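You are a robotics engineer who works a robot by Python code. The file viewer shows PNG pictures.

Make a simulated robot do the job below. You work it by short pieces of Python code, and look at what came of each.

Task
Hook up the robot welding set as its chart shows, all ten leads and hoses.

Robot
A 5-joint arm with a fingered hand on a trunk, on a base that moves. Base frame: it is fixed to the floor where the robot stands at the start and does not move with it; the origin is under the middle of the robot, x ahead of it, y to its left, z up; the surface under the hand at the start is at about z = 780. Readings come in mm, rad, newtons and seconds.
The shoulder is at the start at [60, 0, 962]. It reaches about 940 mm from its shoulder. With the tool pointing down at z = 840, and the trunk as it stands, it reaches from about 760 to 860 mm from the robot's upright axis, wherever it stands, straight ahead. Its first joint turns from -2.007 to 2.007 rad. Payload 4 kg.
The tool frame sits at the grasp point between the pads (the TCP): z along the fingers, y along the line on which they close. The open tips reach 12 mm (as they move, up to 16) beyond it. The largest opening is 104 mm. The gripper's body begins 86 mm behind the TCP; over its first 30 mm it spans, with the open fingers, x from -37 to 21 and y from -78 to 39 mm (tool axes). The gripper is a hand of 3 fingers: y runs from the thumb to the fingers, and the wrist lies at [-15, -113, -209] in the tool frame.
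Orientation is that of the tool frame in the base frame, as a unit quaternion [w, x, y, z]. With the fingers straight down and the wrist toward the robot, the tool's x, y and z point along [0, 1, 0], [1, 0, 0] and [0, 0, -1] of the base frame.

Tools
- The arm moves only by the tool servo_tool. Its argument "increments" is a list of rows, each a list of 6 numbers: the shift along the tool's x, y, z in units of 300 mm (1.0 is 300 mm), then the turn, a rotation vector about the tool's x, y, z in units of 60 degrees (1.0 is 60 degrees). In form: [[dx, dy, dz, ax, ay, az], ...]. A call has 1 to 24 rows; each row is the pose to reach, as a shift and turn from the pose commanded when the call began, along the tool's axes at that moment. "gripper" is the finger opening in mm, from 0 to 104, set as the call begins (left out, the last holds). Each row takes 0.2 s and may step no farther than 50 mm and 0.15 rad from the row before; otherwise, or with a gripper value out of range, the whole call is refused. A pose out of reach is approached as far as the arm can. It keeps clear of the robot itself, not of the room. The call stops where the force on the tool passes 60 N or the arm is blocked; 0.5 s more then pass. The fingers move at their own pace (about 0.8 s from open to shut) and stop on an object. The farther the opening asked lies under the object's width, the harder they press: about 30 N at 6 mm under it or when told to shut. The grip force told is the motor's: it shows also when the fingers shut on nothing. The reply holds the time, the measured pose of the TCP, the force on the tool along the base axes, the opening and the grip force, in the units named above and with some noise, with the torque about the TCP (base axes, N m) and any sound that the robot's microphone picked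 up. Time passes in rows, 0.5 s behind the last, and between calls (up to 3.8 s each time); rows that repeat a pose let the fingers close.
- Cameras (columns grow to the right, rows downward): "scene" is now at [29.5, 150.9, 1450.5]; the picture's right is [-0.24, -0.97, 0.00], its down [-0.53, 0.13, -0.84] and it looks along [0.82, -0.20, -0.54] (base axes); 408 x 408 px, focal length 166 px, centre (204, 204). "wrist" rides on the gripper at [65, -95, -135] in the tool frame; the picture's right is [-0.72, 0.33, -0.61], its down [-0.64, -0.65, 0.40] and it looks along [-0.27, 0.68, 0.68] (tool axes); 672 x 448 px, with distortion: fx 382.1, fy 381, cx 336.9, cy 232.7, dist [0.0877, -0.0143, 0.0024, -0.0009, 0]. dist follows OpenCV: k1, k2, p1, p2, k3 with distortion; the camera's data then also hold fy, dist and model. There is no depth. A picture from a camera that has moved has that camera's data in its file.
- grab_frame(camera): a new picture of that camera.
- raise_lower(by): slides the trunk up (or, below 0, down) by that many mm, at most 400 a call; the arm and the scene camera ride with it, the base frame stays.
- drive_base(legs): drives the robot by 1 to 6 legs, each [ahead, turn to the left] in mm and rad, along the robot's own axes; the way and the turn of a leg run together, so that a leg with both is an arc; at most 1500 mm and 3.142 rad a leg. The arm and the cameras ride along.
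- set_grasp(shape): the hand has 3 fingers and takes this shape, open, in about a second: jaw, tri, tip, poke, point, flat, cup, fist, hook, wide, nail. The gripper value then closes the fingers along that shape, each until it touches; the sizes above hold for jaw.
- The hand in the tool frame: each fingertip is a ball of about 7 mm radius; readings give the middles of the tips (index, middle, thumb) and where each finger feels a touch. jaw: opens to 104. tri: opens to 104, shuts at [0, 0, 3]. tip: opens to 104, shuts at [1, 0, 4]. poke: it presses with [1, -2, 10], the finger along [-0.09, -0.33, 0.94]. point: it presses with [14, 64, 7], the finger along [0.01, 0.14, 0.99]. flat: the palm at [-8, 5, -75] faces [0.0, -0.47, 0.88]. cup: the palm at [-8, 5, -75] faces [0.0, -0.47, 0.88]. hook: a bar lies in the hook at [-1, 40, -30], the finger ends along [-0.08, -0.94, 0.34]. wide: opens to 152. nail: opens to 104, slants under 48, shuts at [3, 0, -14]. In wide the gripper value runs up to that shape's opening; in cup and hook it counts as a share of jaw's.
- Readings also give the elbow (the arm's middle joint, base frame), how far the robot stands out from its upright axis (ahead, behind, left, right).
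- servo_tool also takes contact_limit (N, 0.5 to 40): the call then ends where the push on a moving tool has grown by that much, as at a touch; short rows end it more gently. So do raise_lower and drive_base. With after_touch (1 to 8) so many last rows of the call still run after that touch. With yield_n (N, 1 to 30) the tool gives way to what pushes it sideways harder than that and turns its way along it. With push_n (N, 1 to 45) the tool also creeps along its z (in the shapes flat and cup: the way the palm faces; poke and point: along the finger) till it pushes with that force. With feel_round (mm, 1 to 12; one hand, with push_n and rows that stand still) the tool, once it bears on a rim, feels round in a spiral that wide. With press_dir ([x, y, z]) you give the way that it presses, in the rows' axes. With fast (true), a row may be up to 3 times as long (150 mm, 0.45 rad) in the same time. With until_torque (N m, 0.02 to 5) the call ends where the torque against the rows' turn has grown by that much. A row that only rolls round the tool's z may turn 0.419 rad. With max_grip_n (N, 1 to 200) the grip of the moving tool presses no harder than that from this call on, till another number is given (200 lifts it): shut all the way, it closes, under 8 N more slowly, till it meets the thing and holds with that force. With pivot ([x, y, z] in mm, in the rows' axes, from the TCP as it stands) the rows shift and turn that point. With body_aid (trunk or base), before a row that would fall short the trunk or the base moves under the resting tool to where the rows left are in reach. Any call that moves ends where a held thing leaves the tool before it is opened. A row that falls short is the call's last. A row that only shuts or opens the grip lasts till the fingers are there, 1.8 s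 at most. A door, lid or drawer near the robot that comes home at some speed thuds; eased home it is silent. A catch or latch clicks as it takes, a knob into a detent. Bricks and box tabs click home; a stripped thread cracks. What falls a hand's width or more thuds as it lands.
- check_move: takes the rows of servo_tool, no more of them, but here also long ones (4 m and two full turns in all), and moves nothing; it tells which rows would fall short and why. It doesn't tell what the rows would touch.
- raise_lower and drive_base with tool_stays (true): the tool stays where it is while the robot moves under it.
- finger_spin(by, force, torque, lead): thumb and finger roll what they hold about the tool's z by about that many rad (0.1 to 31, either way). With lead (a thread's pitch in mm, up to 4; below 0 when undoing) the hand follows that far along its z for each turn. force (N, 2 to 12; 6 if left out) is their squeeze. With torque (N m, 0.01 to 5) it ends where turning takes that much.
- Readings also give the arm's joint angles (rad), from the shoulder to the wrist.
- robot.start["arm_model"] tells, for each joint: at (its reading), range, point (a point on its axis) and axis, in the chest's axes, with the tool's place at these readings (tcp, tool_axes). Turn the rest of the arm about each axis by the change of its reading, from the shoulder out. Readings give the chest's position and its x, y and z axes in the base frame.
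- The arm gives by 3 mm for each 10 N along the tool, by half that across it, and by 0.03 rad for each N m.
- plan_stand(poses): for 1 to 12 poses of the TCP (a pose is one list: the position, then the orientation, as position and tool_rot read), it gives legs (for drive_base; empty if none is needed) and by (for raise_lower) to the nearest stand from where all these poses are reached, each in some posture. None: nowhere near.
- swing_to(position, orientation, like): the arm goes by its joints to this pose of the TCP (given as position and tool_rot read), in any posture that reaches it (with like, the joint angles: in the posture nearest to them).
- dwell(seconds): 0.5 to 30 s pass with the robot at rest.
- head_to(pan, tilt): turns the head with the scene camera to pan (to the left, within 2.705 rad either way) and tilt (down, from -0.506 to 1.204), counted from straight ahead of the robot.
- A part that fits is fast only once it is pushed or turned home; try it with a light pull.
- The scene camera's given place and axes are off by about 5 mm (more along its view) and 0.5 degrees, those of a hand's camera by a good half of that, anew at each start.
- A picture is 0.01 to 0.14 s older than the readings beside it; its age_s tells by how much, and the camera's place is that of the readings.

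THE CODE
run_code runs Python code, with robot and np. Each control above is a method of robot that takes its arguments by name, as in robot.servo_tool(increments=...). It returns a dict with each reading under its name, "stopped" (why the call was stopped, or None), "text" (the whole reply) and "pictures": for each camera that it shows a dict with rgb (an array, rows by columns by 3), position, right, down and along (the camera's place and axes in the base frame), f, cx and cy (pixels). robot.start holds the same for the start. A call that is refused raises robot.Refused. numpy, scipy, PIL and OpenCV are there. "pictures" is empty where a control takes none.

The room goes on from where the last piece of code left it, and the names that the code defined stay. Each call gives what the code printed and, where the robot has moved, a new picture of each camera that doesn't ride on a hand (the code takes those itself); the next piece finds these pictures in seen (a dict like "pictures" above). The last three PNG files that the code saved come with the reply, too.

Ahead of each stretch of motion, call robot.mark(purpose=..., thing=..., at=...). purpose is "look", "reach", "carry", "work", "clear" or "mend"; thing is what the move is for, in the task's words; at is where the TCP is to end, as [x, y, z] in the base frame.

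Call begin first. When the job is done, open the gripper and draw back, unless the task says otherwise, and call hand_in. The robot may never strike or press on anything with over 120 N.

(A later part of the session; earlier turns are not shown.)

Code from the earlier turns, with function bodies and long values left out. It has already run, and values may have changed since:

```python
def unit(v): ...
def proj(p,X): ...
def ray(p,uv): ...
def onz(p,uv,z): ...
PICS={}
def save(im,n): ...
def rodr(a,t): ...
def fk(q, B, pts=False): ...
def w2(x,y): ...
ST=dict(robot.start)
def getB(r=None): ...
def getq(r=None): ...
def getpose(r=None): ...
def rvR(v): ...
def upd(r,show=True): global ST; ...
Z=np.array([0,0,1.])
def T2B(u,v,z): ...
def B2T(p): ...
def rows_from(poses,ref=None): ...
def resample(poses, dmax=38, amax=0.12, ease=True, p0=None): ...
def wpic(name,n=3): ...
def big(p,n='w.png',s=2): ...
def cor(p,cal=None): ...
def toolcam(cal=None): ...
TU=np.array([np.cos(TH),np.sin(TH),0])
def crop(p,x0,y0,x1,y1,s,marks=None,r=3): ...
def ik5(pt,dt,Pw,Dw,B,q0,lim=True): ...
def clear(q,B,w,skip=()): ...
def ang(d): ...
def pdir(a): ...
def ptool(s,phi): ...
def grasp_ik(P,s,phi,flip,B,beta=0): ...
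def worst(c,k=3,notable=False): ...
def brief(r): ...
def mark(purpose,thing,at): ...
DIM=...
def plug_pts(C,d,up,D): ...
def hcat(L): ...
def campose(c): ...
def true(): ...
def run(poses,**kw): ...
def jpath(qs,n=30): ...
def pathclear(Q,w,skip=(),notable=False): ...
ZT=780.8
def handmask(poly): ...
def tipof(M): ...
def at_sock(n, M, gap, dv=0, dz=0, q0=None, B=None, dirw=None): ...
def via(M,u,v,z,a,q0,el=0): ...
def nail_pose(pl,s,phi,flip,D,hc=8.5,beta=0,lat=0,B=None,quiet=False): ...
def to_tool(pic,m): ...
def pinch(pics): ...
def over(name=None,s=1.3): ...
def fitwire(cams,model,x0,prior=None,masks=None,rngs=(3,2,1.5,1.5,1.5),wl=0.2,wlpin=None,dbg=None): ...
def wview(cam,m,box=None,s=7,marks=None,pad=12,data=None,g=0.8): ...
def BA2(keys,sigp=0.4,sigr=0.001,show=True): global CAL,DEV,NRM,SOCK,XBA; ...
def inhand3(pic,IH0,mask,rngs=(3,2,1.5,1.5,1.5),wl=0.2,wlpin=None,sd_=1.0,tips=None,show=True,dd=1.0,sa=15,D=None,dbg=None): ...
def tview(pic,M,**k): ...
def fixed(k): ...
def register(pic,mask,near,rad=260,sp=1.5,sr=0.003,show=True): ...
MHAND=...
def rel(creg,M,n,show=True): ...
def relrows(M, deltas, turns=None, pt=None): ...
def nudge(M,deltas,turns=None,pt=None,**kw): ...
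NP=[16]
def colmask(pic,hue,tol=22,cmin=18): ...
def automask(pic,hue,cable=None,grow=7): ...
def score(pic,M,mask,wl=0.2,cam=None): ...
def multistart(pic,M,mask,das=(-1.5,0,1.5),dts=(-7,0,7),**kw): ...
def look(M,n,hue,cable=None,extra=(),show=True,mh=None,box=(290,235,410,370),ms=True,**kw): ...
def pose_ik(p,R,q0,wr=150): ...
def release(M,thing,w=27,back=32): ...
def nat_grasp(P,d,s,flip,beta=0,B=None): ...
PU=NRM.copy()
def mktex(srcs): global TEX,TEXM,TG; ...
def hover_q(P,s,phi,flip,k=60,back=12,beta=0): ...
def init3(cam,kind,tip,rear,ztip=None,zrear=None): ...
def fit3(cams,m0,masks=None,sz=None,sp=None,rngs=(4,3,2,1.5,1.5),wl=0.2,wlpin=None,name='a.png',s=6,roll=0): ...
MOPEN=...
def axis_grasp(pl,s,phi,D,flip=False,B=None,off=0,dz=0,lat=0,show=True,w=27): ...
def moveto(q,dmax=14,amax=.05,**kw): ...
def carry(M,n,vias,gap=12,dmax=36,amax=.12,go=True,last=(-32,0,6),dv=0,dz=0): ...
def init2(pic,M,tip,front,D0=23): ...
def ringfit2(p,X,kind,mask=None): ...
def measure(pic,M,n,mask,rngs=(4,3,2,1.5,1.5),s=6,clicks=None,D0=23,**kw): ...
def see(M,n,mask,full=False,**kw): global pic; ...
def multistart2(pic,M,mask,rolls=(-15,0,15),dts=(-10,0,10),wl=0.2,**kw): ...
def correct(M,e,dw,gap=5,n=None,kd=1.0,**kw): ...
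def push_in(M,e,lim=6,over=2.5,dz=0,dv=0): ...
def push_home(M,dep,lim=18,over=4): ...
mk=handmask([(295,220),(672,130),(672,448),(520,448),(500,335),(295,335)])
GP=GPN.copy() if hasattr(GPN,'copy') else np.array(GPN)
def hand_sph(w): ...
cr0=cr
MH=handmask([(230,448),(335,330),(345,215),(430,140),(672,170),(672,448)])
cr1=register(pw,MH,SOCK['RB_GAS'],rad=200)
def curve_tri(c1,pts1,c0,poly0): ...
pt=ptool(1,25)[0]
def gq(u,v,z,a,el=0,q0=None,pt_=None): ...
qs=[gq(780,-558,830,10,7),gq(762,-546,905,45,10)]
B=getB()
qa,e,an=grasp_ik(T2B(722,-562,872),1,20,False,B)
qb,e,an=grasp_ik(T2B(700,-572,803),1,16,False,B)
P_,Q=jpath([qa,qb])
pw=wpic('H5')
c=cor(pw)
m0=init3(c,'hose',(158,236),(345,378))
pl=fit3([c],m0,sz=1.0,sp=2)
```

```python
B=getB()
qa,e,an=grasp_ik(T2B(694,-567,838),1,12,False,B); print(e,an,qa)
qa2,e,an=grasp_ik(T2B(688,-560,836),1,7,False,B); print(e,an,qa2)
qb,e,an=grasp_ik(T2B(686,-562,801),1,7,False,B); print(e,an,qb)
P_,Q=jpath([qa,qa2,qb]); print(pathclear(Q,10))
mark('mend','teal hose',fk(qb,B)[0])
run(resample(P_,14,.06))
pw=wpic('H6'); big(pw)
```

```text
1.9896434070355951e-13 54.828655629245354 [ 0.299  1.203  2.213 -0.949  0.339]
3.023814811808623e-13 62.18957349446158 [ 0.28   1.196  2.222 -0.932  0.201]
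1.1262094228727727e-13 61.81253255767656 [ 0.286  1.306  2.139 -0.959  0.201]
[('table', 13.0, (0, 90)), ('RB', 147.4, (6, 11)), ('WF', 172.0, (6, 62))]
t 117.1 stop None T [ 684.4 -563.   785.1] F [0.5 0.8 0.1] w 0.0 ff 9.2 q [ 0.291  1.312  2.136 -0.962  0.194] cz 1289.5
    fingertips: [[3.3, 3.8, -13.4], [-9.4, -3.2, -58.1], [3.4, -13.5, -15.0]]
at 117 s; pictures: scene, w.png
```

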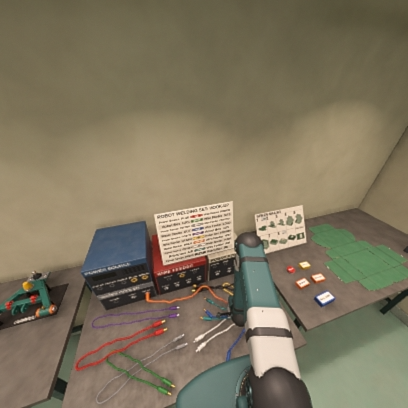

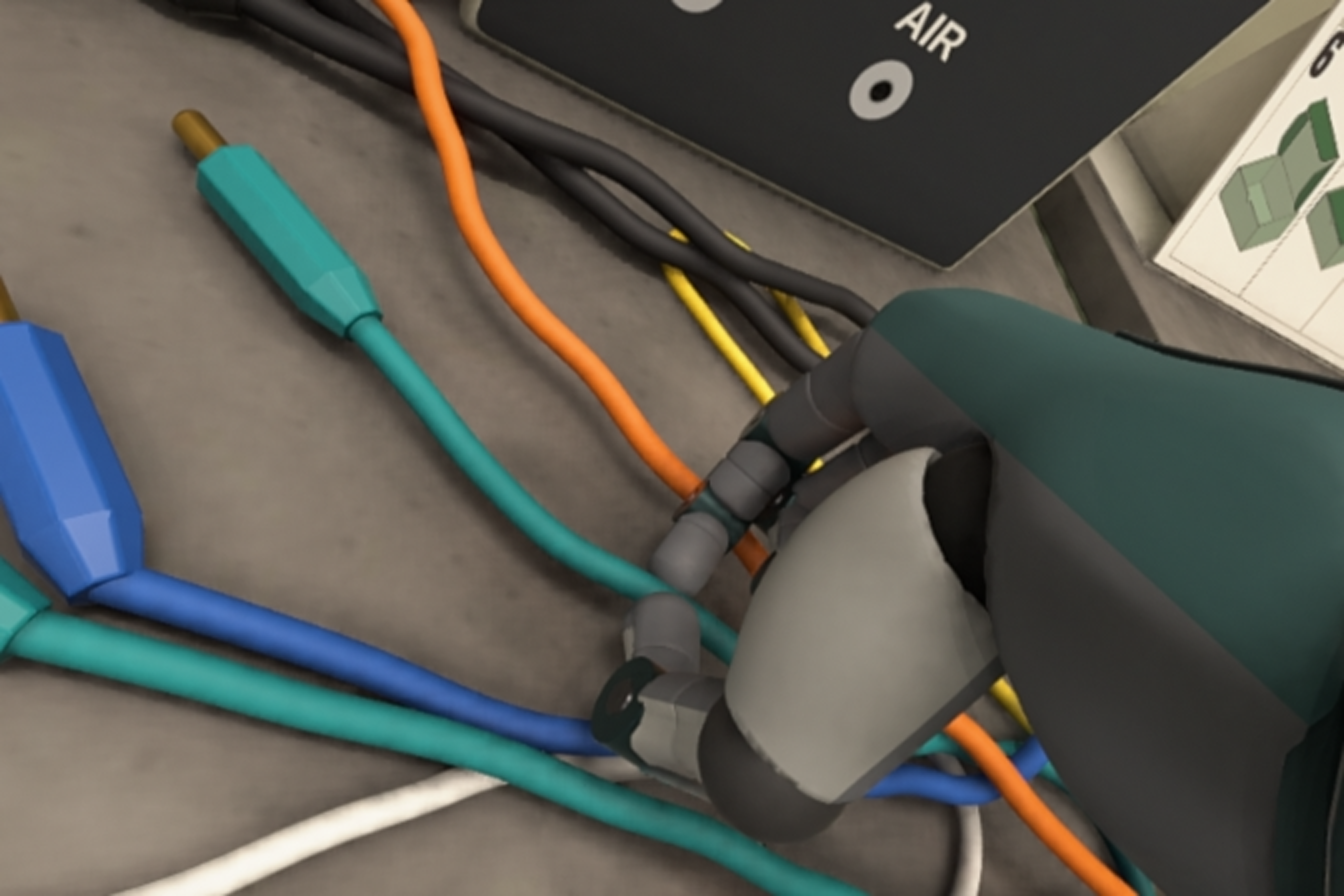

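```python
def lowz(m):
    body,pin=plug_pts(*m); return min(body[:,2].min(),pin[:,2].min())
def plugfit(cam,kind,tip=None,rear=None,mask=None,m0=None,sz=1.0,pitches=(0,-12),rolls=(-15,0,15),wl=0.2,wlpin=None,name='a.png',s=4,lift=0,rngs=(4,3,2,1.5,1.5)):
    D=DIM[kind]; out=[]; Lt=D['L']+D['Lt']+D['Lp']
    for pi in pitches:
        if m0 is None:
            zt=ZT+lift+max(D['Dp']/2,D['W']/2+D['Lp']*np.sin(np.radians(pi))) if pi<=0 else ZT+lift+D['W']/2+(D['L']+D['Lp'])*np.sin(np.radians(pi))
            a,b=onz(cam,[w2(*tip)],zt)[0],onz(cam,[w2(*rear)],zt-Lt*np.sin(np.radians(pi)))[0]; d=unit(a-b); mi=((a+b)/2+d*(Lt/2-D['Lp']),d,Z,D)
        else: mi=m0
        for ro in rolls:
            C0,d0,u0,_=mi; e1=unit(np.cross(u0,d0)); e2=np.cross(d0,e1); G0=C0-d0*20; dbg=[]
            def m(x):
                Rr=rvR(np.radians(x[3]*e1+x[4]*e2+(x[5]+ro)*d0)); d=Rr@d0; return G0+x[:3]+d*20,d,Rr@e2,D
            prior=lambda x:np.r_[x[:3]/10,x[3:5]/15,x[5]/15,(lowz(m(x))-ZT-lift)/sz*3]
            x,e,n,sd=fitwire([cam],m,np.zeros(6),prior=prior,masks=[mask],rngs=rngs,wl=wl,wlpin=wlpin,dbg=dbg); Mx=m(x)
            out.append((score(cam,Mx,np.ones((448,672),np.uint8) if mask is None else mask,wl,cam=cam),Mx,e,dbg[0],x[5]+ro))
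        if m0 is not None: break
    out.sort(key=lambda x:-x[0]); sc,Mx,e,dd,ro=out[0]; G=Mx[0]-Mx[1]*20
    print('plug mid',B2T(G).round(1),'low',round(lowz(Mx)-ZT,1),'ang',round(ang(Mx[1]),1),'pitch',round(np.degrees(np.arcsin(Mx[1][2])),1),'roll',round(ro),'err',round(e,2),'scores',[round(o[0]) for o in out])
    if name: save(wview(cam,Mx,data=dd,s=s),name)
    return Mx
pl=plugfit(cor(pw),'hose',(188,122),(365,328))
for phi in (20,25,30): nail_pose(pl,1,phi,False,28)
B=getB(); P,qg=nail_pose(pl,1,25,False,28); qh=hover_q(P,1,25,False,k=50,back=15)
p0,R0=fk(getq(),B); q1,e,an=grasp_ik(p0+R0@GP+Z*35+TU*5,1,12,False,B)
mark('clear','teal hose',fk(q1,B)[0])
r=upd(robot.servo_tool(increments=[[0]*6],gripper=27),False); brief(r)
mark('reach','teal plug',fk(qh,B)[0])
P_,Q=jpath([q1,qh]); run(resample(P_,20,.1))
pw=wpic('H7'); big(pw)
```

```text
plug mid [ 758.4 -472.8  789.5] low -0.5 ang 40.1 pitch -5.5 roll 1 err 0.12 scores [283, 283, 283, 283, 83, 65]
grasp e 0.0 off 19.1 q [ 0.067  1.362  1.996 -0.938  0.544]
grasp e 0.0 off 14.0 q [ 0.07   1.389  1.998 -1.007  0.659]
grasp e 0.0 off 9.6 q [ 0.072  1.421  1.996 -1.082  0.765]
grasp e 0.0 off 14.0 q [ 0.07   1.389  1.998 -1.007  0.659]
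t 118.0 stop None T [ 684.3 -562.9  785. ] F [ 0.2 -0.3 -0.2] w 26.8 ff 0.1 q [ 0.291  1.312  2.136 -0.962  0.195] cz 1289.5
    mean force: [0.03, 0.35, -0.08]
    fingertips: [[1.7, 21.4, -13.3], [-9.3, -3.9, -48.4], [2.0, -21.5, -15.3]]
t 120.0 stop None T [ 733.  -505.2  823. ] F [-0.2 -0.1 -0.4] w 27.0 ff 0.0 q [ 0.154  1.264  2.162 -1.047  0.654] cz 1289.5
    fingertips: [[1.8, 20.4, -13.9], [-9.1, -4.5, -46.6], [2.0, -21.5, -15.3]]
at 120 s; pictures: scene, a.png, w.png
```

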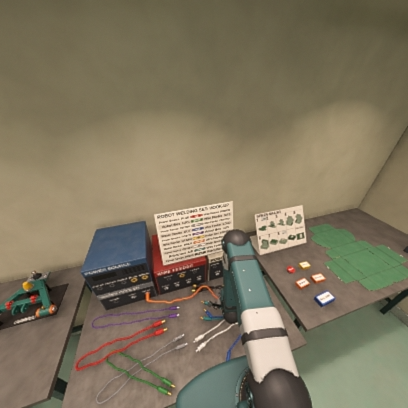

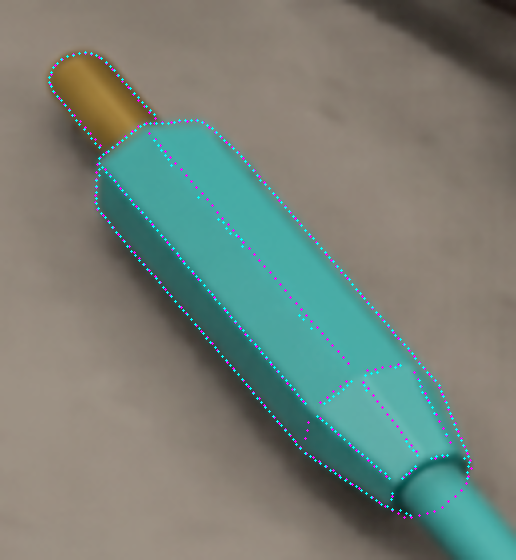

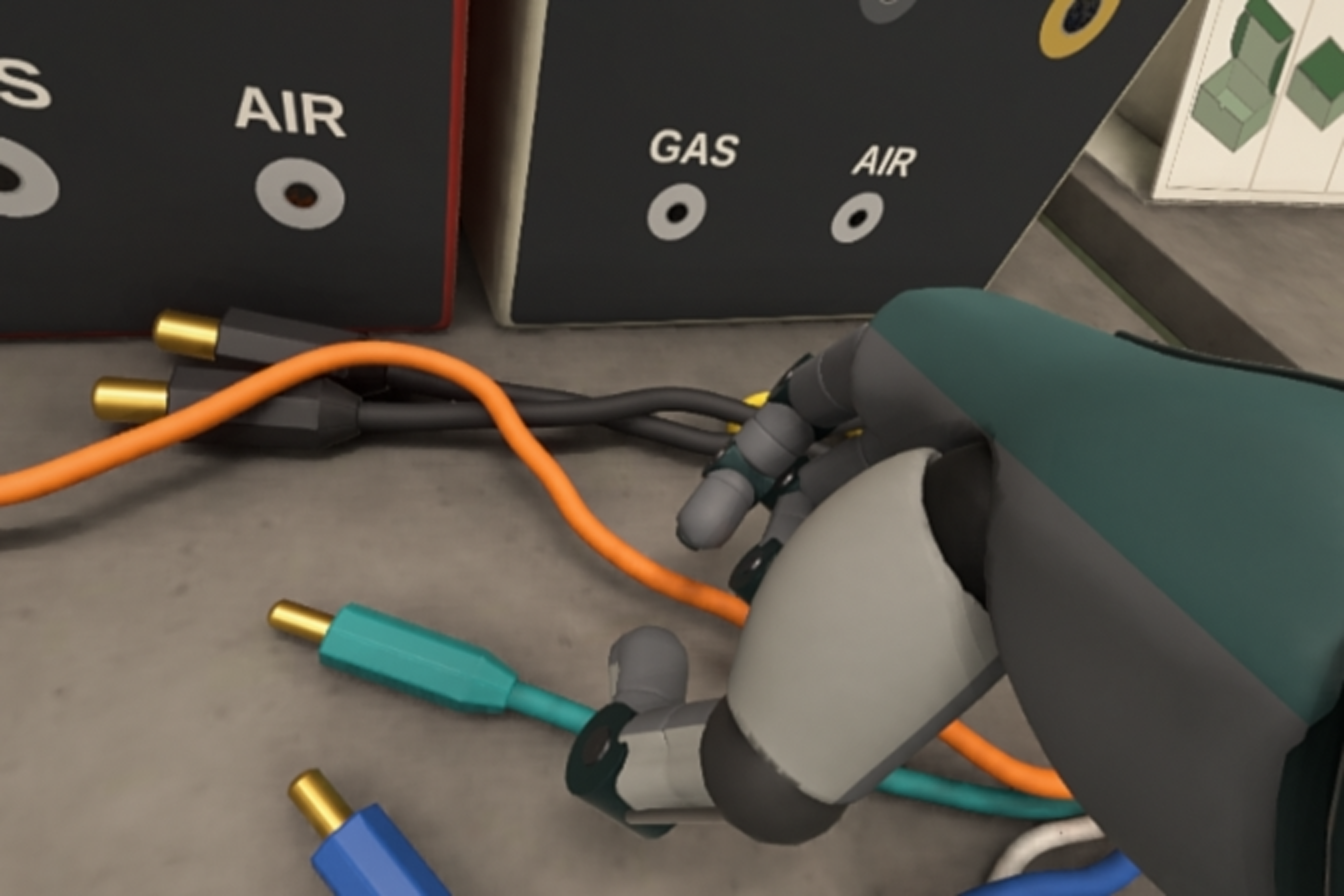

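```python
cr=register(pw,MOPEN,SOCK['WF_AIR'],rad=200)
pl=plugfit(cor(pw),'hose',(272,612),(517,697),mask=MOPEN)
pl_r=plugfit(cr,'hose',(272,612),(517,697),mask=MOPEN,name=None,sz=5)
for phi in (25,28,31):
    for off in (0,4,8): print(off,end=' '); axis_grasp(pl,1,phi,28,off=off,dz=1.5)
over()
```

```text
reg [-0.6 -1.  -0.6] [-0.12 -0.11 -0.09] sd [0.1 0.  0.1] 7240 2.1
plug mid [ 751.7 -457.1  787.4] low -1.1 ang 54.6 pitch -1.2 roll 0 err 0.15 scores [285, 285, 285, 285, 285, 285]
plug mid [ 751.3 -458.   786.4] low -2.1 ang 54.6 pitch -1.2 roll 0 err 0.15 scores [286, 286, 286, 286, 286, 286]
0 phi 25 e 0.0 q [ 0.04  1.36  2.   -0.91  0.69] ytilt -4.3 tips [[764.0, -476.0, 787.0], [730.0, -452.0, 791.0]] [('table', -0.4, 0), ('WF', 93.9, 6)]
4 phi 25 e 0.0 q [ 0.04  1.42  2.   -1.09  0.59] ytilt 3.5 tips [[765.0, -474.0, 789.0], [729.0, -453.0, 788.0]] [('table', 0.2, 24), ('WF', 94.9, 6)]
8 phi 25 e 0.0 q [ 0.03  1.52  1.98 -1.35  0.48] ytilt 15.6 tips [[766.0, -473.0, 794.0], [729.0, -455.0, 784.0]] [('table', -3.9, 24), ('WF', 99.3, 6)]
0 phi 28 e 0.0 q [ 0.04  1.42  2.   -1.07  0.69] ytilt 0.9 tips [[765.0, -476.0, 788.0], [730.0, -452.0, 789.0]] [('table', 1.1, 24), ('WF', 96.5, 6)]
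4 phi 28 e 0.0 q [ 0.04  1.49  1.99 -1.28  0.58] ytilt 10.7 tips [[765.0, -474.0, 792.0], [729.0, -453.0, 786.0]] [('table', -2.3, 24), ('WF', 98.8, 6)]
8 phi 28 e 0.0 q [ 0.03  1.67  1.89 -1.64  0.43] ytilt 28.9 tips [[764.0, -472.0, 799.0], [730.0, -456.0, 779.0]] [('table', -12.9, 27), ('WF', 104.0, 2)]
0 phi 31 e 0.0 q [ 0.04  1.48  1.99 -1.23  0.68] ytilt 6.6 tips [[765.0, -475.0, 791.0], [730.0, -452.0, 787.0]] [('table', -0.9, 24), ('WF', 99.5, 6)]
4 phi 31 e 0.0 q [ 0.04  1.59  1.94 -1.5   0.55] ytilt 19.9 tips [[765.0, -474.0, 795.0], [730.0, -454.0, 782.0]] [('table', -6.9, 27), ('WF', 102.4, 2)]
8 phi 31 e 4.4 q [ 0.02  1.88  1.66 -1.97  0.33] ytilt 49.0 tips [[760.0, -467.0, 804.0], [734.0, -455.0, 774.0]] [('table', -25.7, 27), ('WF', 112.3, 2)]
at 120 s; pictures: a.png, o2.png
```

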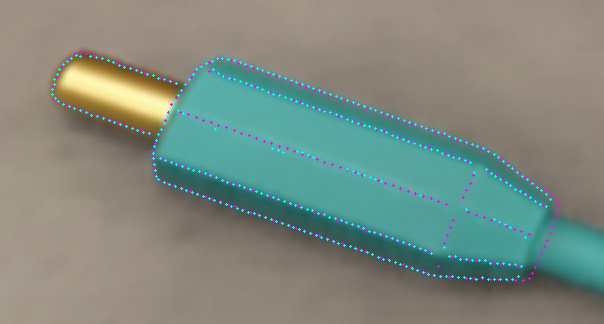

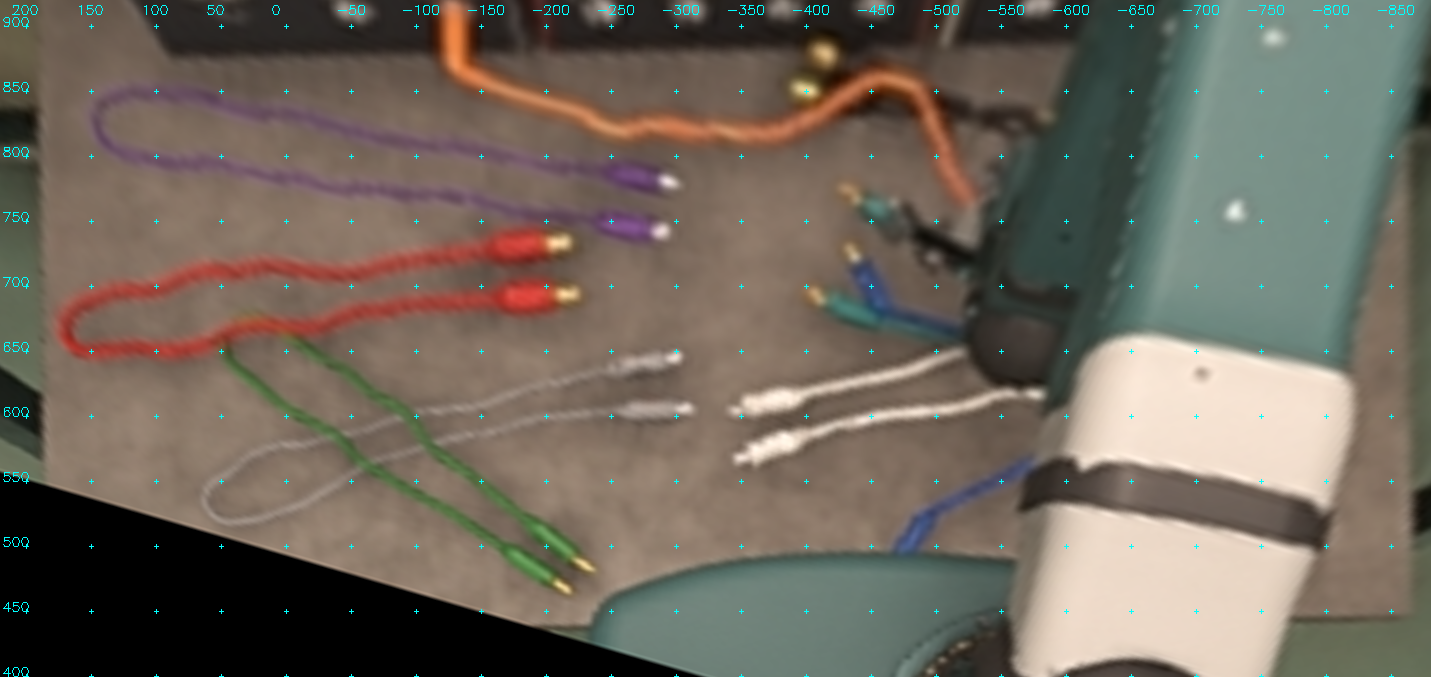

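```python
cams=[cr0,cr1]
for n in ('H2','H3'): cams.append(register(PICS[n],MOPEN*MH if False else handmask([(280,448),(295,300),(345,215),(430,140),(672,170),(672,448)]),SOCK['RB_AIR'],rad=200))
def scaled(D,k): return {a:b*k for a,b in D.items()}
m0=plugfit(cr0,'hose',(542,492),(535,697),mask=mk,name=None,sz=5)
def fitscale(cams,m0,masks=None):
    C0,d0,u0,D=m0; e1=unit(np.cross(u0,d0)); e2=np.cross(d0,e1); G0=C0-d0*20; dbg=[]
    def m(x):
        Rr=rvR(np.radians(x[3]*e1+x[4]*e2+x[5]*d0)); d=Rr@d0; return G0+x[:3]+d*20,d,Rr@e2,scaled(D,1+x[6]/100)
    x,e,n,sd=fitwire(cams,m,np.zeros(7),prior=lambda x:x/20,masks=masks,rngs=(4,3,2,1.5,1.5),dbg=dbg); Mx=m(x)
    print('scale%',x[6].round(2),'sd',sd[6].round(2),'err',round(e,2),'low',round(lowz(Mx)-ZT,1),'tip',B2T(tipof(Mx)).round(1)); return Mx,dbg
for idx in ([0,1],[0,2],[0,3],[0,1,2,3]):
    Mx,dbg=fitscale([cams[i] for i in idx],m0)
save(hcat([wview(c,Mx,data=d,s=5) for c,d in zip(cams,dbg)]),'a.png')
for c in cams:
    m1=plugfit(c,'hose',m0=Mx[:3]+(DIM['hose'],),sz=20,name=None,rolls=(0,))
# table height from foot of the RB box
for c,pts in ((cr,[(520,324),(700,322),(860,318)]),(cr1,[(310,590),(450,402),(660,118)])):
    print(B2T(np.array([c['position']+r*((SOCK['RB_AIR']-c['position'])@PU)/(r@PU) for r in ray(c,[w2(*p) for p in pts])])).round(1))
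```

```text
reg [ 0.3 -0.8 -0.5] [0.1  0.11 0.25] sd [0.1 0.  0.1] 4532 2.6
reg [-0.1 -0.5 -0.6] [ 0.05 -0.07  0.23] sd [0.1 0.  0.1] 4211 2.5
plug mid [ 865.5 -639.2  790.4] low -3.0 ang -67.2 pitch -14.7 roll 24 err 0.17 scores [318, 318, 318, 318, 318, -48]
scale% 0.8 sd 0.25 err 0.16 low -4.8 tip [ 879.  -670.9  779.8]
scale% 0.55 sd 0.22 err 0.22 low -3.7 tip [ 879.  -670.8  781.1]
scale% -2.07 sd 0.25 err 0.19 low 2.9 tip [ 877.6 -669.9  787. ]
scale% 0.57 sd 0.2 err 0.2 low -3.9 tip [ 879.  -670.7  780.8]
plug mid [ 865.5 -639.2  790.3] low -3.1 ang -67.2 pitch -14.8 roll 0 err 0.17 scores [318]
plug mid [ 864.5 -637.9  792.5] low -1.0 ang -67.1 pitch -14.9 roll -1 err 0.13 scores [188]
plug mid [ 863.7 -637.1  793.4] low 0.0 ang -66.6 pitch -14.6 roll 1 err 0.18 scores [224]
plug mid [ 864.1 -635.1  794.8] low 0.9 ang -68.0 pitch -16.2 roll 0 err 0.21 scores [194]
[[ 882.  -515.5  781.9]
 [ 882.  -593.2  780.5]
 [ 882.1 -678.   779.7]]
[[ 882.  -516.8  780.5]
 [ 882.  -595.5  783. ]
 [ 882.2 -738.2  782.2]]
at 120 s; pictures: a.png
```

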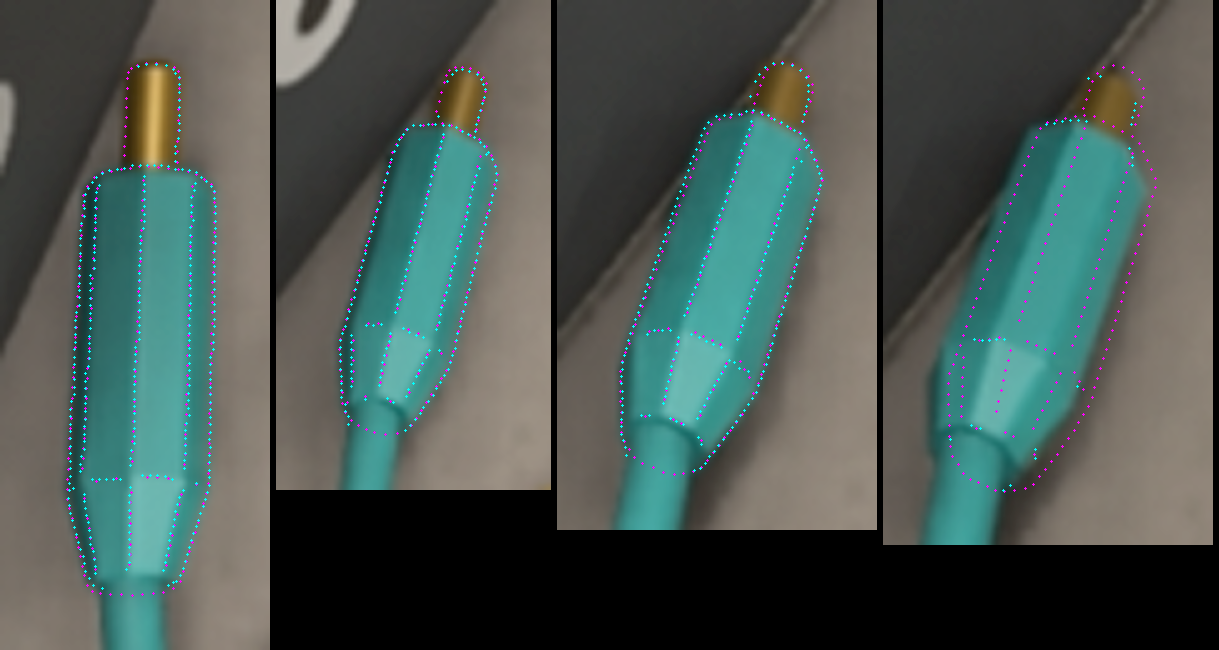

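```python
def grasp_pose(pl,s,phi,D,off=0,flip=False,lat=0,w=24,hmin=7.3,dz=0.5):
    # lowest fingertip centre stays hmin over the table
    q,P=axis_grasp(pl,s,phi,D,flip=flip,off=off,dz=dz,lat=lat,show=False); p,R=fk(q,getB()); wc=pl[3]['W']+4
    zt=(np.array([[2.2,wc/2+7,-13.5],[2,-wc/2-7.5,-15]])@R.T+p)[:,2].min(); up=max(0,ZT+hmin-zt)
    q,P=axis_grasp(pl,s,phi,D,flip=flip,off=off,dz=dz+up,lat=lat,w=w); print('   raised',round(dz+up,1)); return q
def line_in(q,ks,pt):
    B=getB(); p,R=fk(q,B); out=[]
    a=unit(R[:,2]-Z*.6)
    for k in ks: out.append(ik5(GP,pt,p+R@GP-a*k,R@pt,B,q)[0])
    return out
def descend(q,s,phi,w,thing,lim=3,over=1.0):
    B=getB(); qs=line_in(q,(16,-over),ptool(s,phi)[0]); P_,Q=jpath(qs); mark('reach',thing,fk(q,B)[0])
    r=run(resample(P_,9,.05),gripper=w,contact_limit=lim); p,R=true(); pg,Rg=fk(q,B); print('   left',B2T(pg+Rg@GP-p-R@GP).round(1)); return r
def shut(g=2,f=200):
    r=upd(robot.servo_tool(increments=[[0]*6],gripper=g,max_grip_n=f),False); brief(r); return r
qg=grasp_pose(pl,1,25,28,off=-2,lat=-1)
Mn=(GP+ptool(1,25)[0]*28,ptool(1,25)[0],ptool(1,25)[1],DIM['hose'])
for n in ('RB_AIR','WF_AIR'):
    q,e=at_sock(n,Mn,-15.3); print(n,e,q.round(2),worst(clear(q,getB(),14)))
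descend(qg,1,25,24,'teal plug')
pw=wpic('H8'); big(pw)
```

```text
phi 25 e 0.0 q [ 0.04  1.34  2.   -0.84  0.73] ytilt -7.2 tips [[764.0, -476.0, 787.0], [732.0, -453.0, 794.0]] [('table', 0.4, 0), ('WF', 93.9, 6)]
   raised 3.1
RB_AIR 1.8997628384622304e-13 [ 0.35  1.25  1.59 -0.06  1.43] [('RB', 9.4, 54), ('table', 36.3, 2), ('chart', 36.4, 54)]
WF_AIR 1.9929992220249852e-13 [-0.02  1.21  1.72 -0.13  1.82] [('WF', 9.4, 54), ('RB', 27.4, 6), ('table', 32.6, 2)]
t 123.7 stop stopped in row 10: the force on the tool changed by as much as was asked; the commanded pose now lies on the row's line, as far along as the tool got T [ 751.8 -460.6  780.2] F [ 0.1 -0.2  0.4] w 24.0 ff 0.1 q [ 0.042  1.335  2.004 -0.841  0.735] cz 1289.5
    fingertips: [[2.1, 18.7, -14.0], [-9.1, -4.5, -46.6], [2.0, -20.2, -14.9]]
    touch: [-, -, [-3.0, -39.8, -12.1]]
    stopped in row 10: the force on the tool changed by as much as was asked; the commanded pose now lies on the row's line, as far along as the tool got
   left [-0.7 -1.1 -2.5]
at 124 s; pictures: scene, w.png
```

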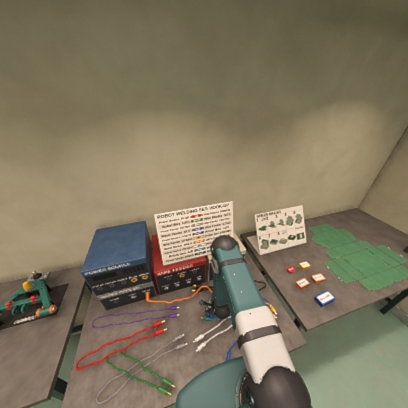

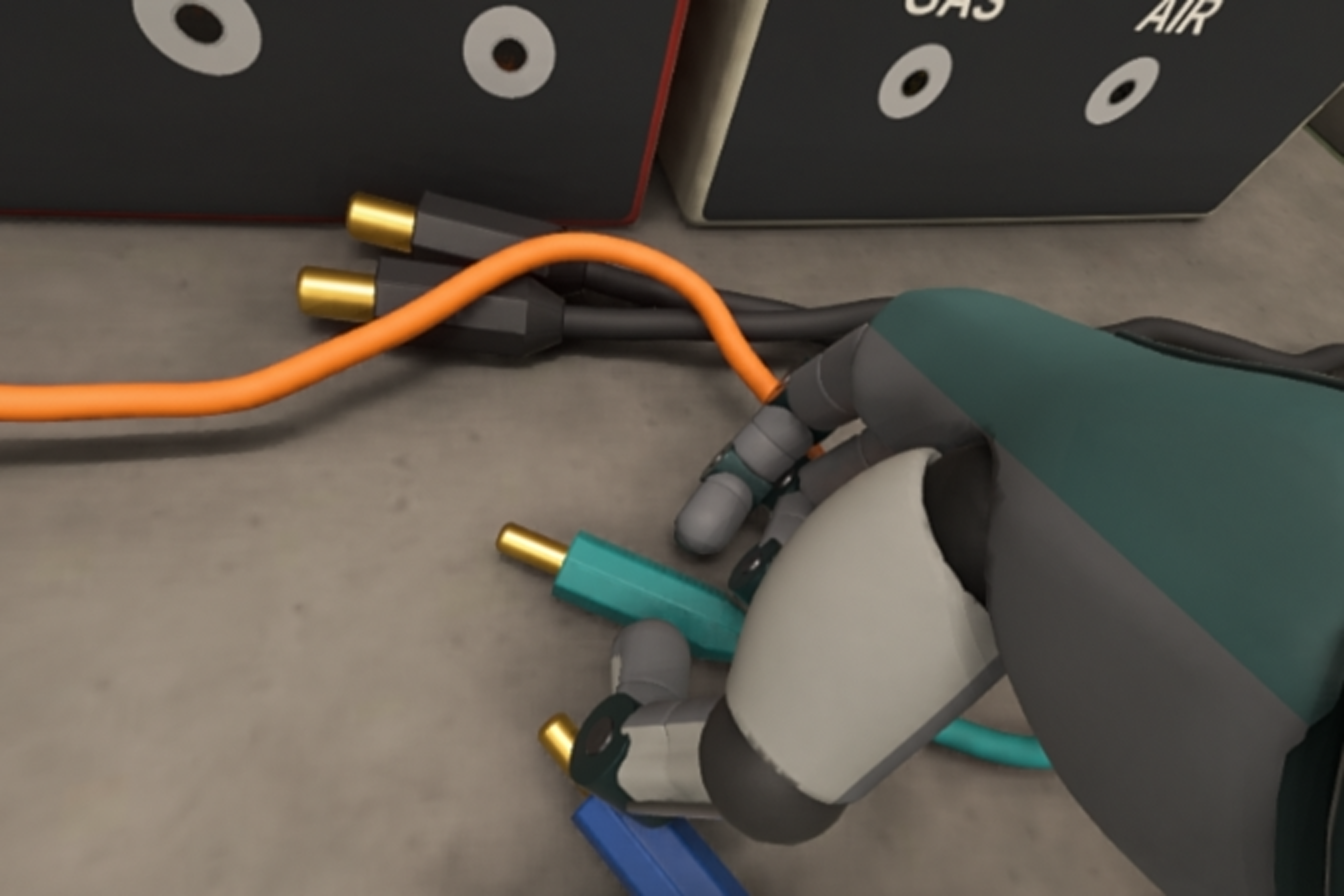

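```python
c=cor(pw); pl2=plugfit(c,'hose',m0=pl,mask=MOPEN,rolls=(0,),sz=2)
Mt=to_tool(pw,pl2); ti,th=pinch([pw]); print('axis at pinch',Mt[0]-Mt[1]*((Mt[0]-(ti+th)/2)@Mt[1]),'D',(Mt[0]-(ti+th)/2)@Mt[1],Mt[1])
p,R=campose(pw); print('tips',B2T(np.array([ti,th,[-3,-39.8,-12.1]])@R.T+p).round(1), proj(toolcam(),[[-3,-39.8,-12.1]])*2)
print('blue tip',B2T(onz(c,[w2(553,728)],788)),'blue front left corners',B2T(onz(c,[w2(574,818),w2(592,797)],793)),'rear',B2T(onz(c,[w2(640,895),w2(745,893)],790)))
```

```text
plug mid [ 751.  -456.8  787. ] low -1.1 ang 55.1 pitch 0.1 roll 0 err 0.11 scores [261]
axis at pinch [-0.729 -1.524 -8.351] D 26.808473592515007 [ 0.911 -0.046  0.409]
tips [[ 763.8 -474.9  790.7]
 [ 733.  -451.8  796.4]
 [ 715.1 -442.3  794.3]] [[628.355 771.565]]
blue tip [[ 727.334 -431.086  788.   ]] blue front left corners [[ 710.225 -431.221  793.   ]
 [ 712.772 -435.04   793.   ]] rear [[ 696.023 -440.558  790.   ]
 [ 691.447 -459.265  790.   ]]
at 124 s; pictures: a.png
```

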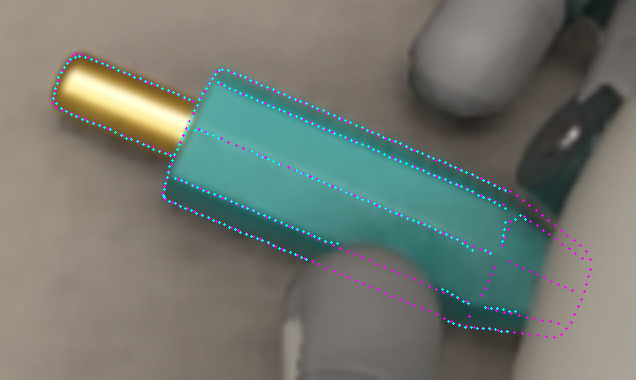

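```python
def wrows(ds,pt_):
    # world shifts of the grasp point, keeping direction pt_
    B=getB(); q=getq(); p0,R0=fk(q,B); out=[]
    for d in ds:
        q,e=ik5(GP,pt_,p0+R0@GP+np.array(d,float),R0@pt_,B,q); out.append(fk(q,B))
    return rows_from(out,(p0,R0))
d=pl2[1]; rt=unit(np.cross(d,Z))
ds=[d*4+Z*.7+rt*.5,d*8+Z*.3+rt,d*11-Z*1.5+rt,d*11-Z*3+rt,d*8-Z*3.2+rt*.5,d*5-Z*3.2,d*2-Z*3.2]
mark('reach','teal plug',getpose()[0]+ds[-1])
r=upd(robot.servo_tool(increments=wrows(ds,ptool(1,25)[0]),gripper=20,contact_limit=4),False); brief(r)
pw=wpic('H9'); c=cor(pw); pl2=plugfit(c,'hose',m0=pl2,mask=MOPEN,rolls=(0,),sz=2,name=None)
Mt=to_tool(pw,pl2); ti,th=pinch([pw]); print('axis at pinch',Mt[0]-Mt[1]*((Mt[0]-(ti+th)/2)@Mt[1]),'D',(Mt[0]-(ti+th)/2)@Mt[1],Mt[1])
save(crop(pw,220,220,420,448,4),'a.png')
```

```text
t 125.6 stop None T [ 751.6 -457.3  776.7] F [0.8 0.6 1.1] w 20.9 ff 0.0 q [ 0.038  1.344  1.993 -0.834  0.744] cz 1289.5
    fingertips: [[3.5, 17.9, -14.2], [-7.9, -2.7, -46.5], [2.9, -17.5, -14.6]]
    touch: [[-2.2, 20.3, -7.8], [-11.0, 4.2, -23.6], -]
plug mid [ 751.7 -457.4  788.3] low 0.2 ang 55.3 pitch 0.4 roll -1 err 0.15 scores [263]
axis at pinch [  1.357  -1.559 -10.518] D 24.867033318324136 [ 0.911 -0.053  0.408]
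at 126 s; pictures: scene, a.png
```

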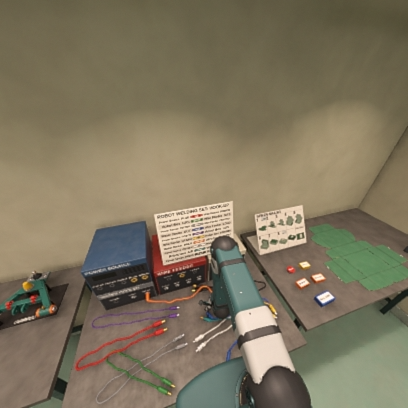

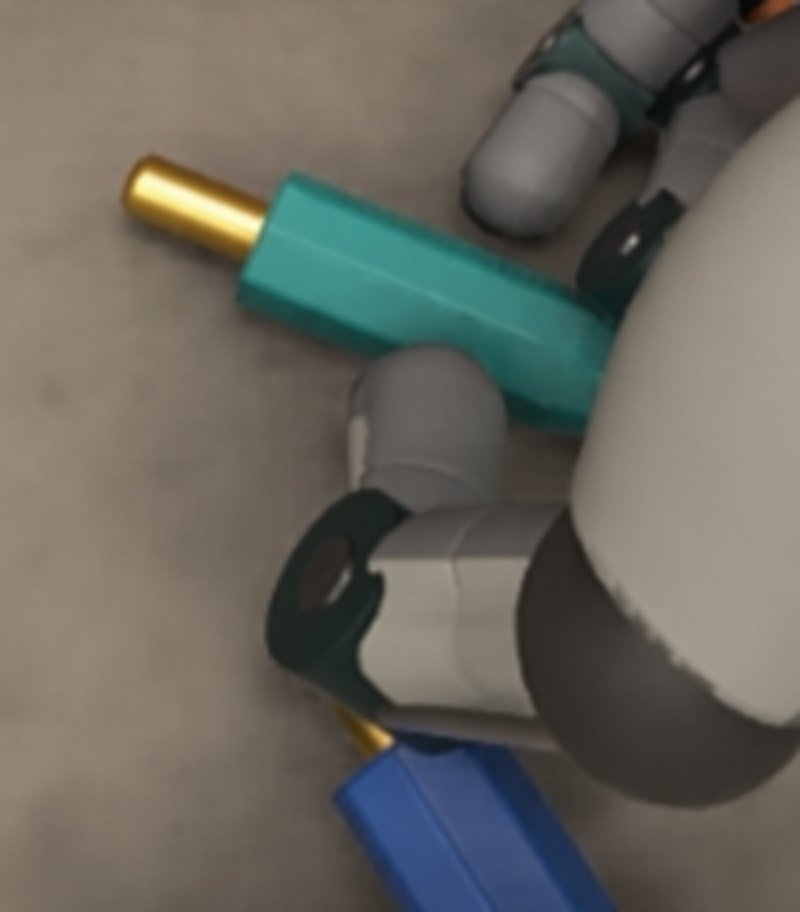

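```python
qg=grasp_pose(pl2,1,25,26,off=1,hmin=8.2,w=20,lat=0.7)
r=moveto(qg,dmax=2,amax=.035,contact_limit=3)
shut()
pw=wpic('H10'); c=cor(pw); pl3=plugfit(c,'hose',m0=pl2,mask=MHAND,rolls=(0,),sz=2,name=None)
Mt=to_tool(pw,pl3); ti,th=pinch([pw]); print('axis at pinch',Mt[0]-Mt[1]*((Mt[0]-(ti+th)/2)@Mt[1]),'D',(Mt[0]-(ti+th)/2)@Mt[1],Mt[1])
save(crop(pw,220,220,420,448,4),'a.png')
```

```text
phi 25 e 0.0 q [ 0.03  1.41  2.   -1.05  0.66] ytilt 1.0 tips [[763.0, -471.0, 789.0], [733.0, -453.0, 789.0]] [('table', 1.3, 24), ('WF', 96.2, 6)]
   raised 0.9
t 126.9 stop stopped in row 3: the force on the tool changed by as much as was asked; the commanded pose now lies on the row's line, as far along as the tool got T [ 751.7 -458.8  776. ] F [-0.1 -0.8  1.7] w 20.1 ff 0.1 q [ 0.04   1.356  1.997 -0.881  0.721] cz 1289.5
    fingertips: [[3.5, 17.9, -14.2], [-8.7, -2.5, -47.2], [2.9, -17.5, -14.6]]
    touch: [-, -, [-3.6, -40.9, -14.6]]
    stopped in row 3: the force on the tool changed by as much as was asked; the commanded pose now lies on the row's line, as far along as the tool got
t 127.8 stop None T [ 750.6 -459.2  775.5] F [-1.1  0.4  0.2] w 10.5 ff 24.4 q [ 0.038  1.36   2.    -0.897  0.719] cz 1289.5
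    mean force: [0.05, 0.12, 1.52]
    fingertips: [[4.1, 10.9, -13.5], [-9.7, -2.6, -49.2], [3.4, -12.8, -15.8]]
    touch: [[5.8, 5.8, -9.7], -, [5.6, -8.4, -11.1]]
plug mid [ 752.7 -455.9  789.3] low 0.5 ang 57.0 pitch 2.2 roll -1 err 0.13 scores [98]
axis at pinch [  2.747  -1.274 -12.321] D 24.952227613595987 [ 0.92  -0.066  0.387]
at 128 s; pictures: scene, a.png
```

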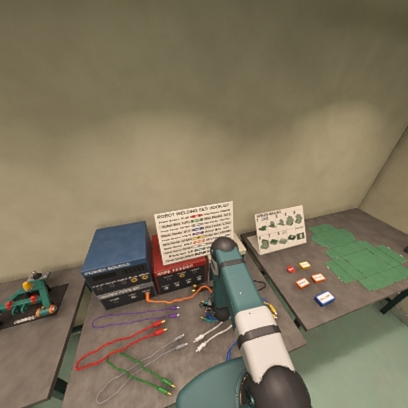

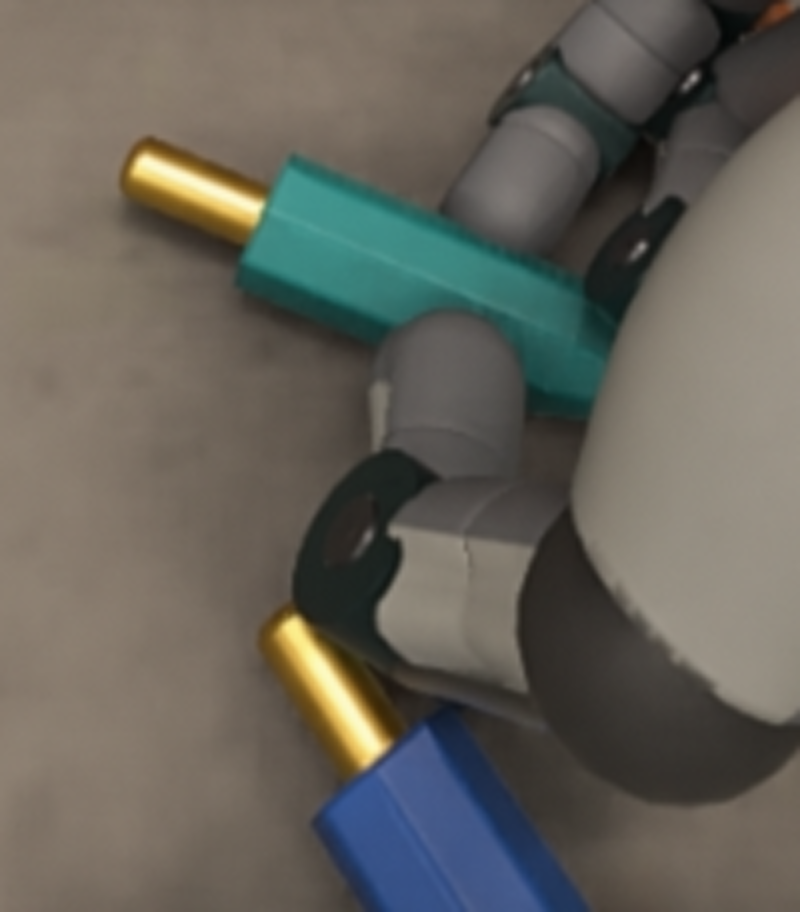

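```python
def pivot(s,phi0,phi1,shift=(0,0,0),flip=False,f=8,dz=-0.6,**kw):
    B=getB(); q=getq(); p0,R0=fk(q,B); G=p0+R0@GP; n=int(max(3,abs(phi1-phi0)/2.5+1)); out=[]; y0=R0[2,1]
    for x in np.sin(np.linspace(0,np.pi/2,n+1)[1:]):
        pt,up=ptool(s,phi0+(phi1-phi0)*x); up=rodr(pt,0)@up
        w=R0@ptool(s,phi0)[1] if False else Z
        q,e=ik5(GP,up,G+np.array(shift)*x+Z*dz*min(1,2*x),Z,B,q); out.append(fk(q,B))
    r=upd(robot.servo_tool(increments=rows_from(out,(p0,R0)),max_grip_n=f,**kw),False); brief(r); return r
def state(M,mask,kind=None,name='a.png',show=True):
    global pw
    NP[0]+=1; pw=wpic('G%d'%NP[0],4); dbg=[]; M=inhand3(pw,M,mask,dbg=dbg,rngs=(5,4,3,2,1.5,1.5),sd_=50,sa=40)
    ti,th=pinch([pw]); G=(ti+th)/2; print('   axis at pinch',(M[0]-M[1]*((M[0]-G)@M[1])-G).round(1),'phi',round(np.degrees(np.arcsin(M[1][2])),1))
    if name: save(tview(pw,M,box=(230,240,410,380),data=dbg[0],s=5),name)
    return M
rt=unit(np.cross(pl3[1],Z))
mark('work','teal plug',getpose()[0]+rt*8)
pivot(1,23,35,shift=rt*8)
def rot_y(M,dphi,s):
    ti,th=pinch([{'read':ST}]); G=(ti+th)/2; Rr=rodr(np.array([0,1.,0]),-s*np.radians(dphi)); return (G+Rr@(M[0]-G),Rr@M[1],Rr@M[2],M[3])
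MG=handmask([(303,310),(325,305),(345,312),(365,310),(365,240),(430,140),(672,170),(672,448),(400,448),(290,400)])
M=state(rot_y(Mt,10,1),MG)
```

```text
t 129.1 stop None T [ 760.7 -461.7  778.1] F [0.3 0.7 2.3] w 8.6 ff 8.5 q [ 0.051  1.457  1.977 -1.15   0.855] cz 1289.6
    fingertips: [[2.9, 10.7, -13.1], [-9.3, -2.0, -58.8], [3.4, -12.8, -15.8]]
    touch: [[3.4, 6.5, -10.7], -, [1.8, -7.8, -12.6]]
inhand dx [ 0.3  0.5  1.  -2.4 -1.6  1.1] sd [0.1 0.4 0.5 0.7 0.4 0.3] err 0.12 294 d [ 0.863 -0.042  0.503] tip [37.3 -2.5  8.9] tips-axis [11.6 12.8] yaw -0.1 a.p 0.38 D 26.0
   axis at pinch [-1.5  0.3  2.5] phi 30.2
at 129 s; pictures: scene, a.png
```

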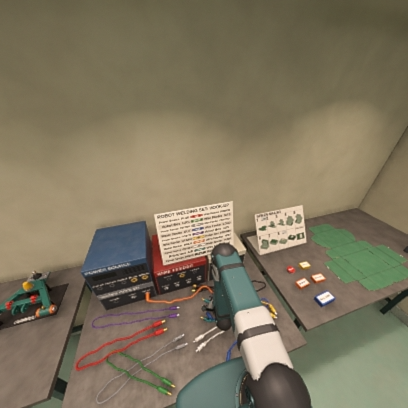

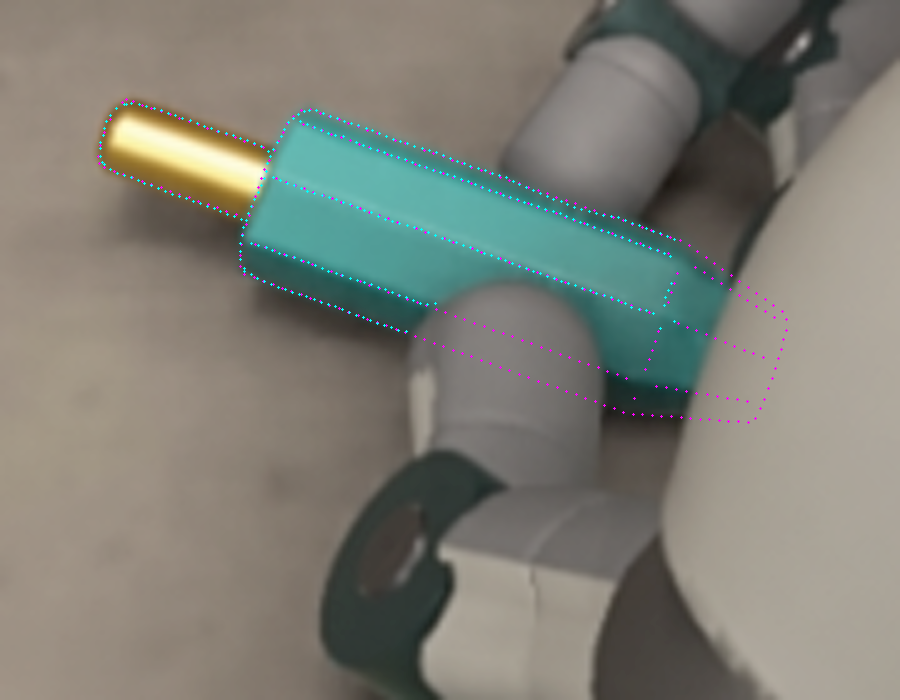

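```python
def carry(M,n,vias,gap=8,dmax=34,amax=.12,go=True,last=(-28,0,6),dv=0,dz=0,lift=22,thing=None,**kw):
    qe,e=at_sock(n,M,gap,dv,dz); B=getB()
    if e>.3: print('end ik',e)
    qs=[]; q=getq()
    if lift:
        p0,R0=fk(q,B); q,e=ik5(GP,M[1],p0+R0@GP+Z*lift,R0@M[1],B,q); qs.append(q)
    for v in vias:
        q=via(M,*v[:4],q,*v[4:]) if len(v)<5 or not isinstance(v,np.ndarray) else v
        qs.append(q)
    qs+=[at_sock(n,M,gap-last[0],last[1]+dv,last[2]+dz,q0=qe)[0],qe]
    P_,Q=jpath(qs); Pr=resample(P_,dmax,amax)
    if len(Pr)in(25,26,27): Pr=resample(P_,dmax*1.15,amax*1.15)
    print('rows',len(Pr),pathclear(Q[30:],14),'q range',Q.min(0).round(2),Q.max(0).round(2),'home',worst(clear(at_sock(n,M,-M[3]['Lp'],q0=qe)[0],B,14),2))
    if go:
        if thing: mark('carry',thing,fk(at_sock(n,M,-M[3]['Lp'],q0=qe)[0],B)[0])
        return run(Pr,**kw)
    print(B2T(np.array([p+R@tipof(M) for p,R in Pr])).round(0).tolist())
carry(M,'RB_AIR',[(800,-520,850,28)],go=False)
carry(M,'RB_AIR',[(800,-520,850,28)],thing='teal plug to robot box AIR',max_grip_n=200)
M,e,dw=see(M,'RB_AIR',MG,full=True,rngs=(6,5,4,3,2,1.5,1.5),sd_=50,sa=40)
```

```text
rows 13 [('table', 37.3, (19, 90)), ('RB', 38.9, (54, 90)), ('chart', 67.2, (54, 90))] q range [ 0.05  1.14  1.7  -1.15  0.85] [ 0.38  1.46  2.07 -0.2   1.5 ] home [('RB', 17.2, 54), ('table', 37.1, 19)]
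[[781.0, -435.0, 809.0], [801.0, -443.0, 834.0], [815.0, -464.0, 851.0], [817.0, -482.0, 857.0], [814.0, -500.0, 857.0], [804.0, -515.0, 853.0], [795.0, -531.0, 845.0], [799.0, -555.0, 841.0], [809.0, -583.0, 839.0], [822.0, -613.0, 838.0], [841.0, -644.0, 838.0], [863.0, -652.0, 835.0], [874.0, -648.0, 832.0]]
rows 13 [('table', 37.3, (19, 90)), ('RB', 38.9, (54, 90)), ('chart', 67.2, (54, 90))] q range [ 0.05  1.14  1.7  -1.15  0.85] [ 0.38  1.46  2.07 -0.2   1.5 ] home [('RB', 17.2, 54), ('table', 37.1, 19)]
t 132.2 stop None T [ 837.5 -642.7  820.6] F [-1.   1.6 -1. ] w 6.8 ff 13.6 q [ 0.363  1.23   1.695 -0.201  1.499] cz 1289.5
    fingertips: [[2.9, 10.7, -13.1], [-9.3, -2.0, -58.8], [2.1, -13.6, -14.6]]
    touch: [[1.1, 6.6, -10.1], -, [0.9, -8.7, -10.3]]
inhand dx [ -0.2   1.    2.  -14.3  -3.3  -9. ] sd [0.1 0.4 0.5 1.  0.5 0.4] err 0.17 272 d [ 0.963 -0.028  0.269] tip [41.  -0.9  1.9] tips-axis [11.3 14.9] yaw 1.2 a.p 0.2 D 26.0
reg [ 0.6 -1.7 -0.6] [-0.47 -0.04 -0.26] sd [0.  0.  0.1] 4632 3.8
   ring shift 0.21 0.25
   tip(depth,left,up) [-8.1 -6.5  3.5] dir [-8.3 11.7]
at 132 s; pictures: scene, w.png, a.png
```

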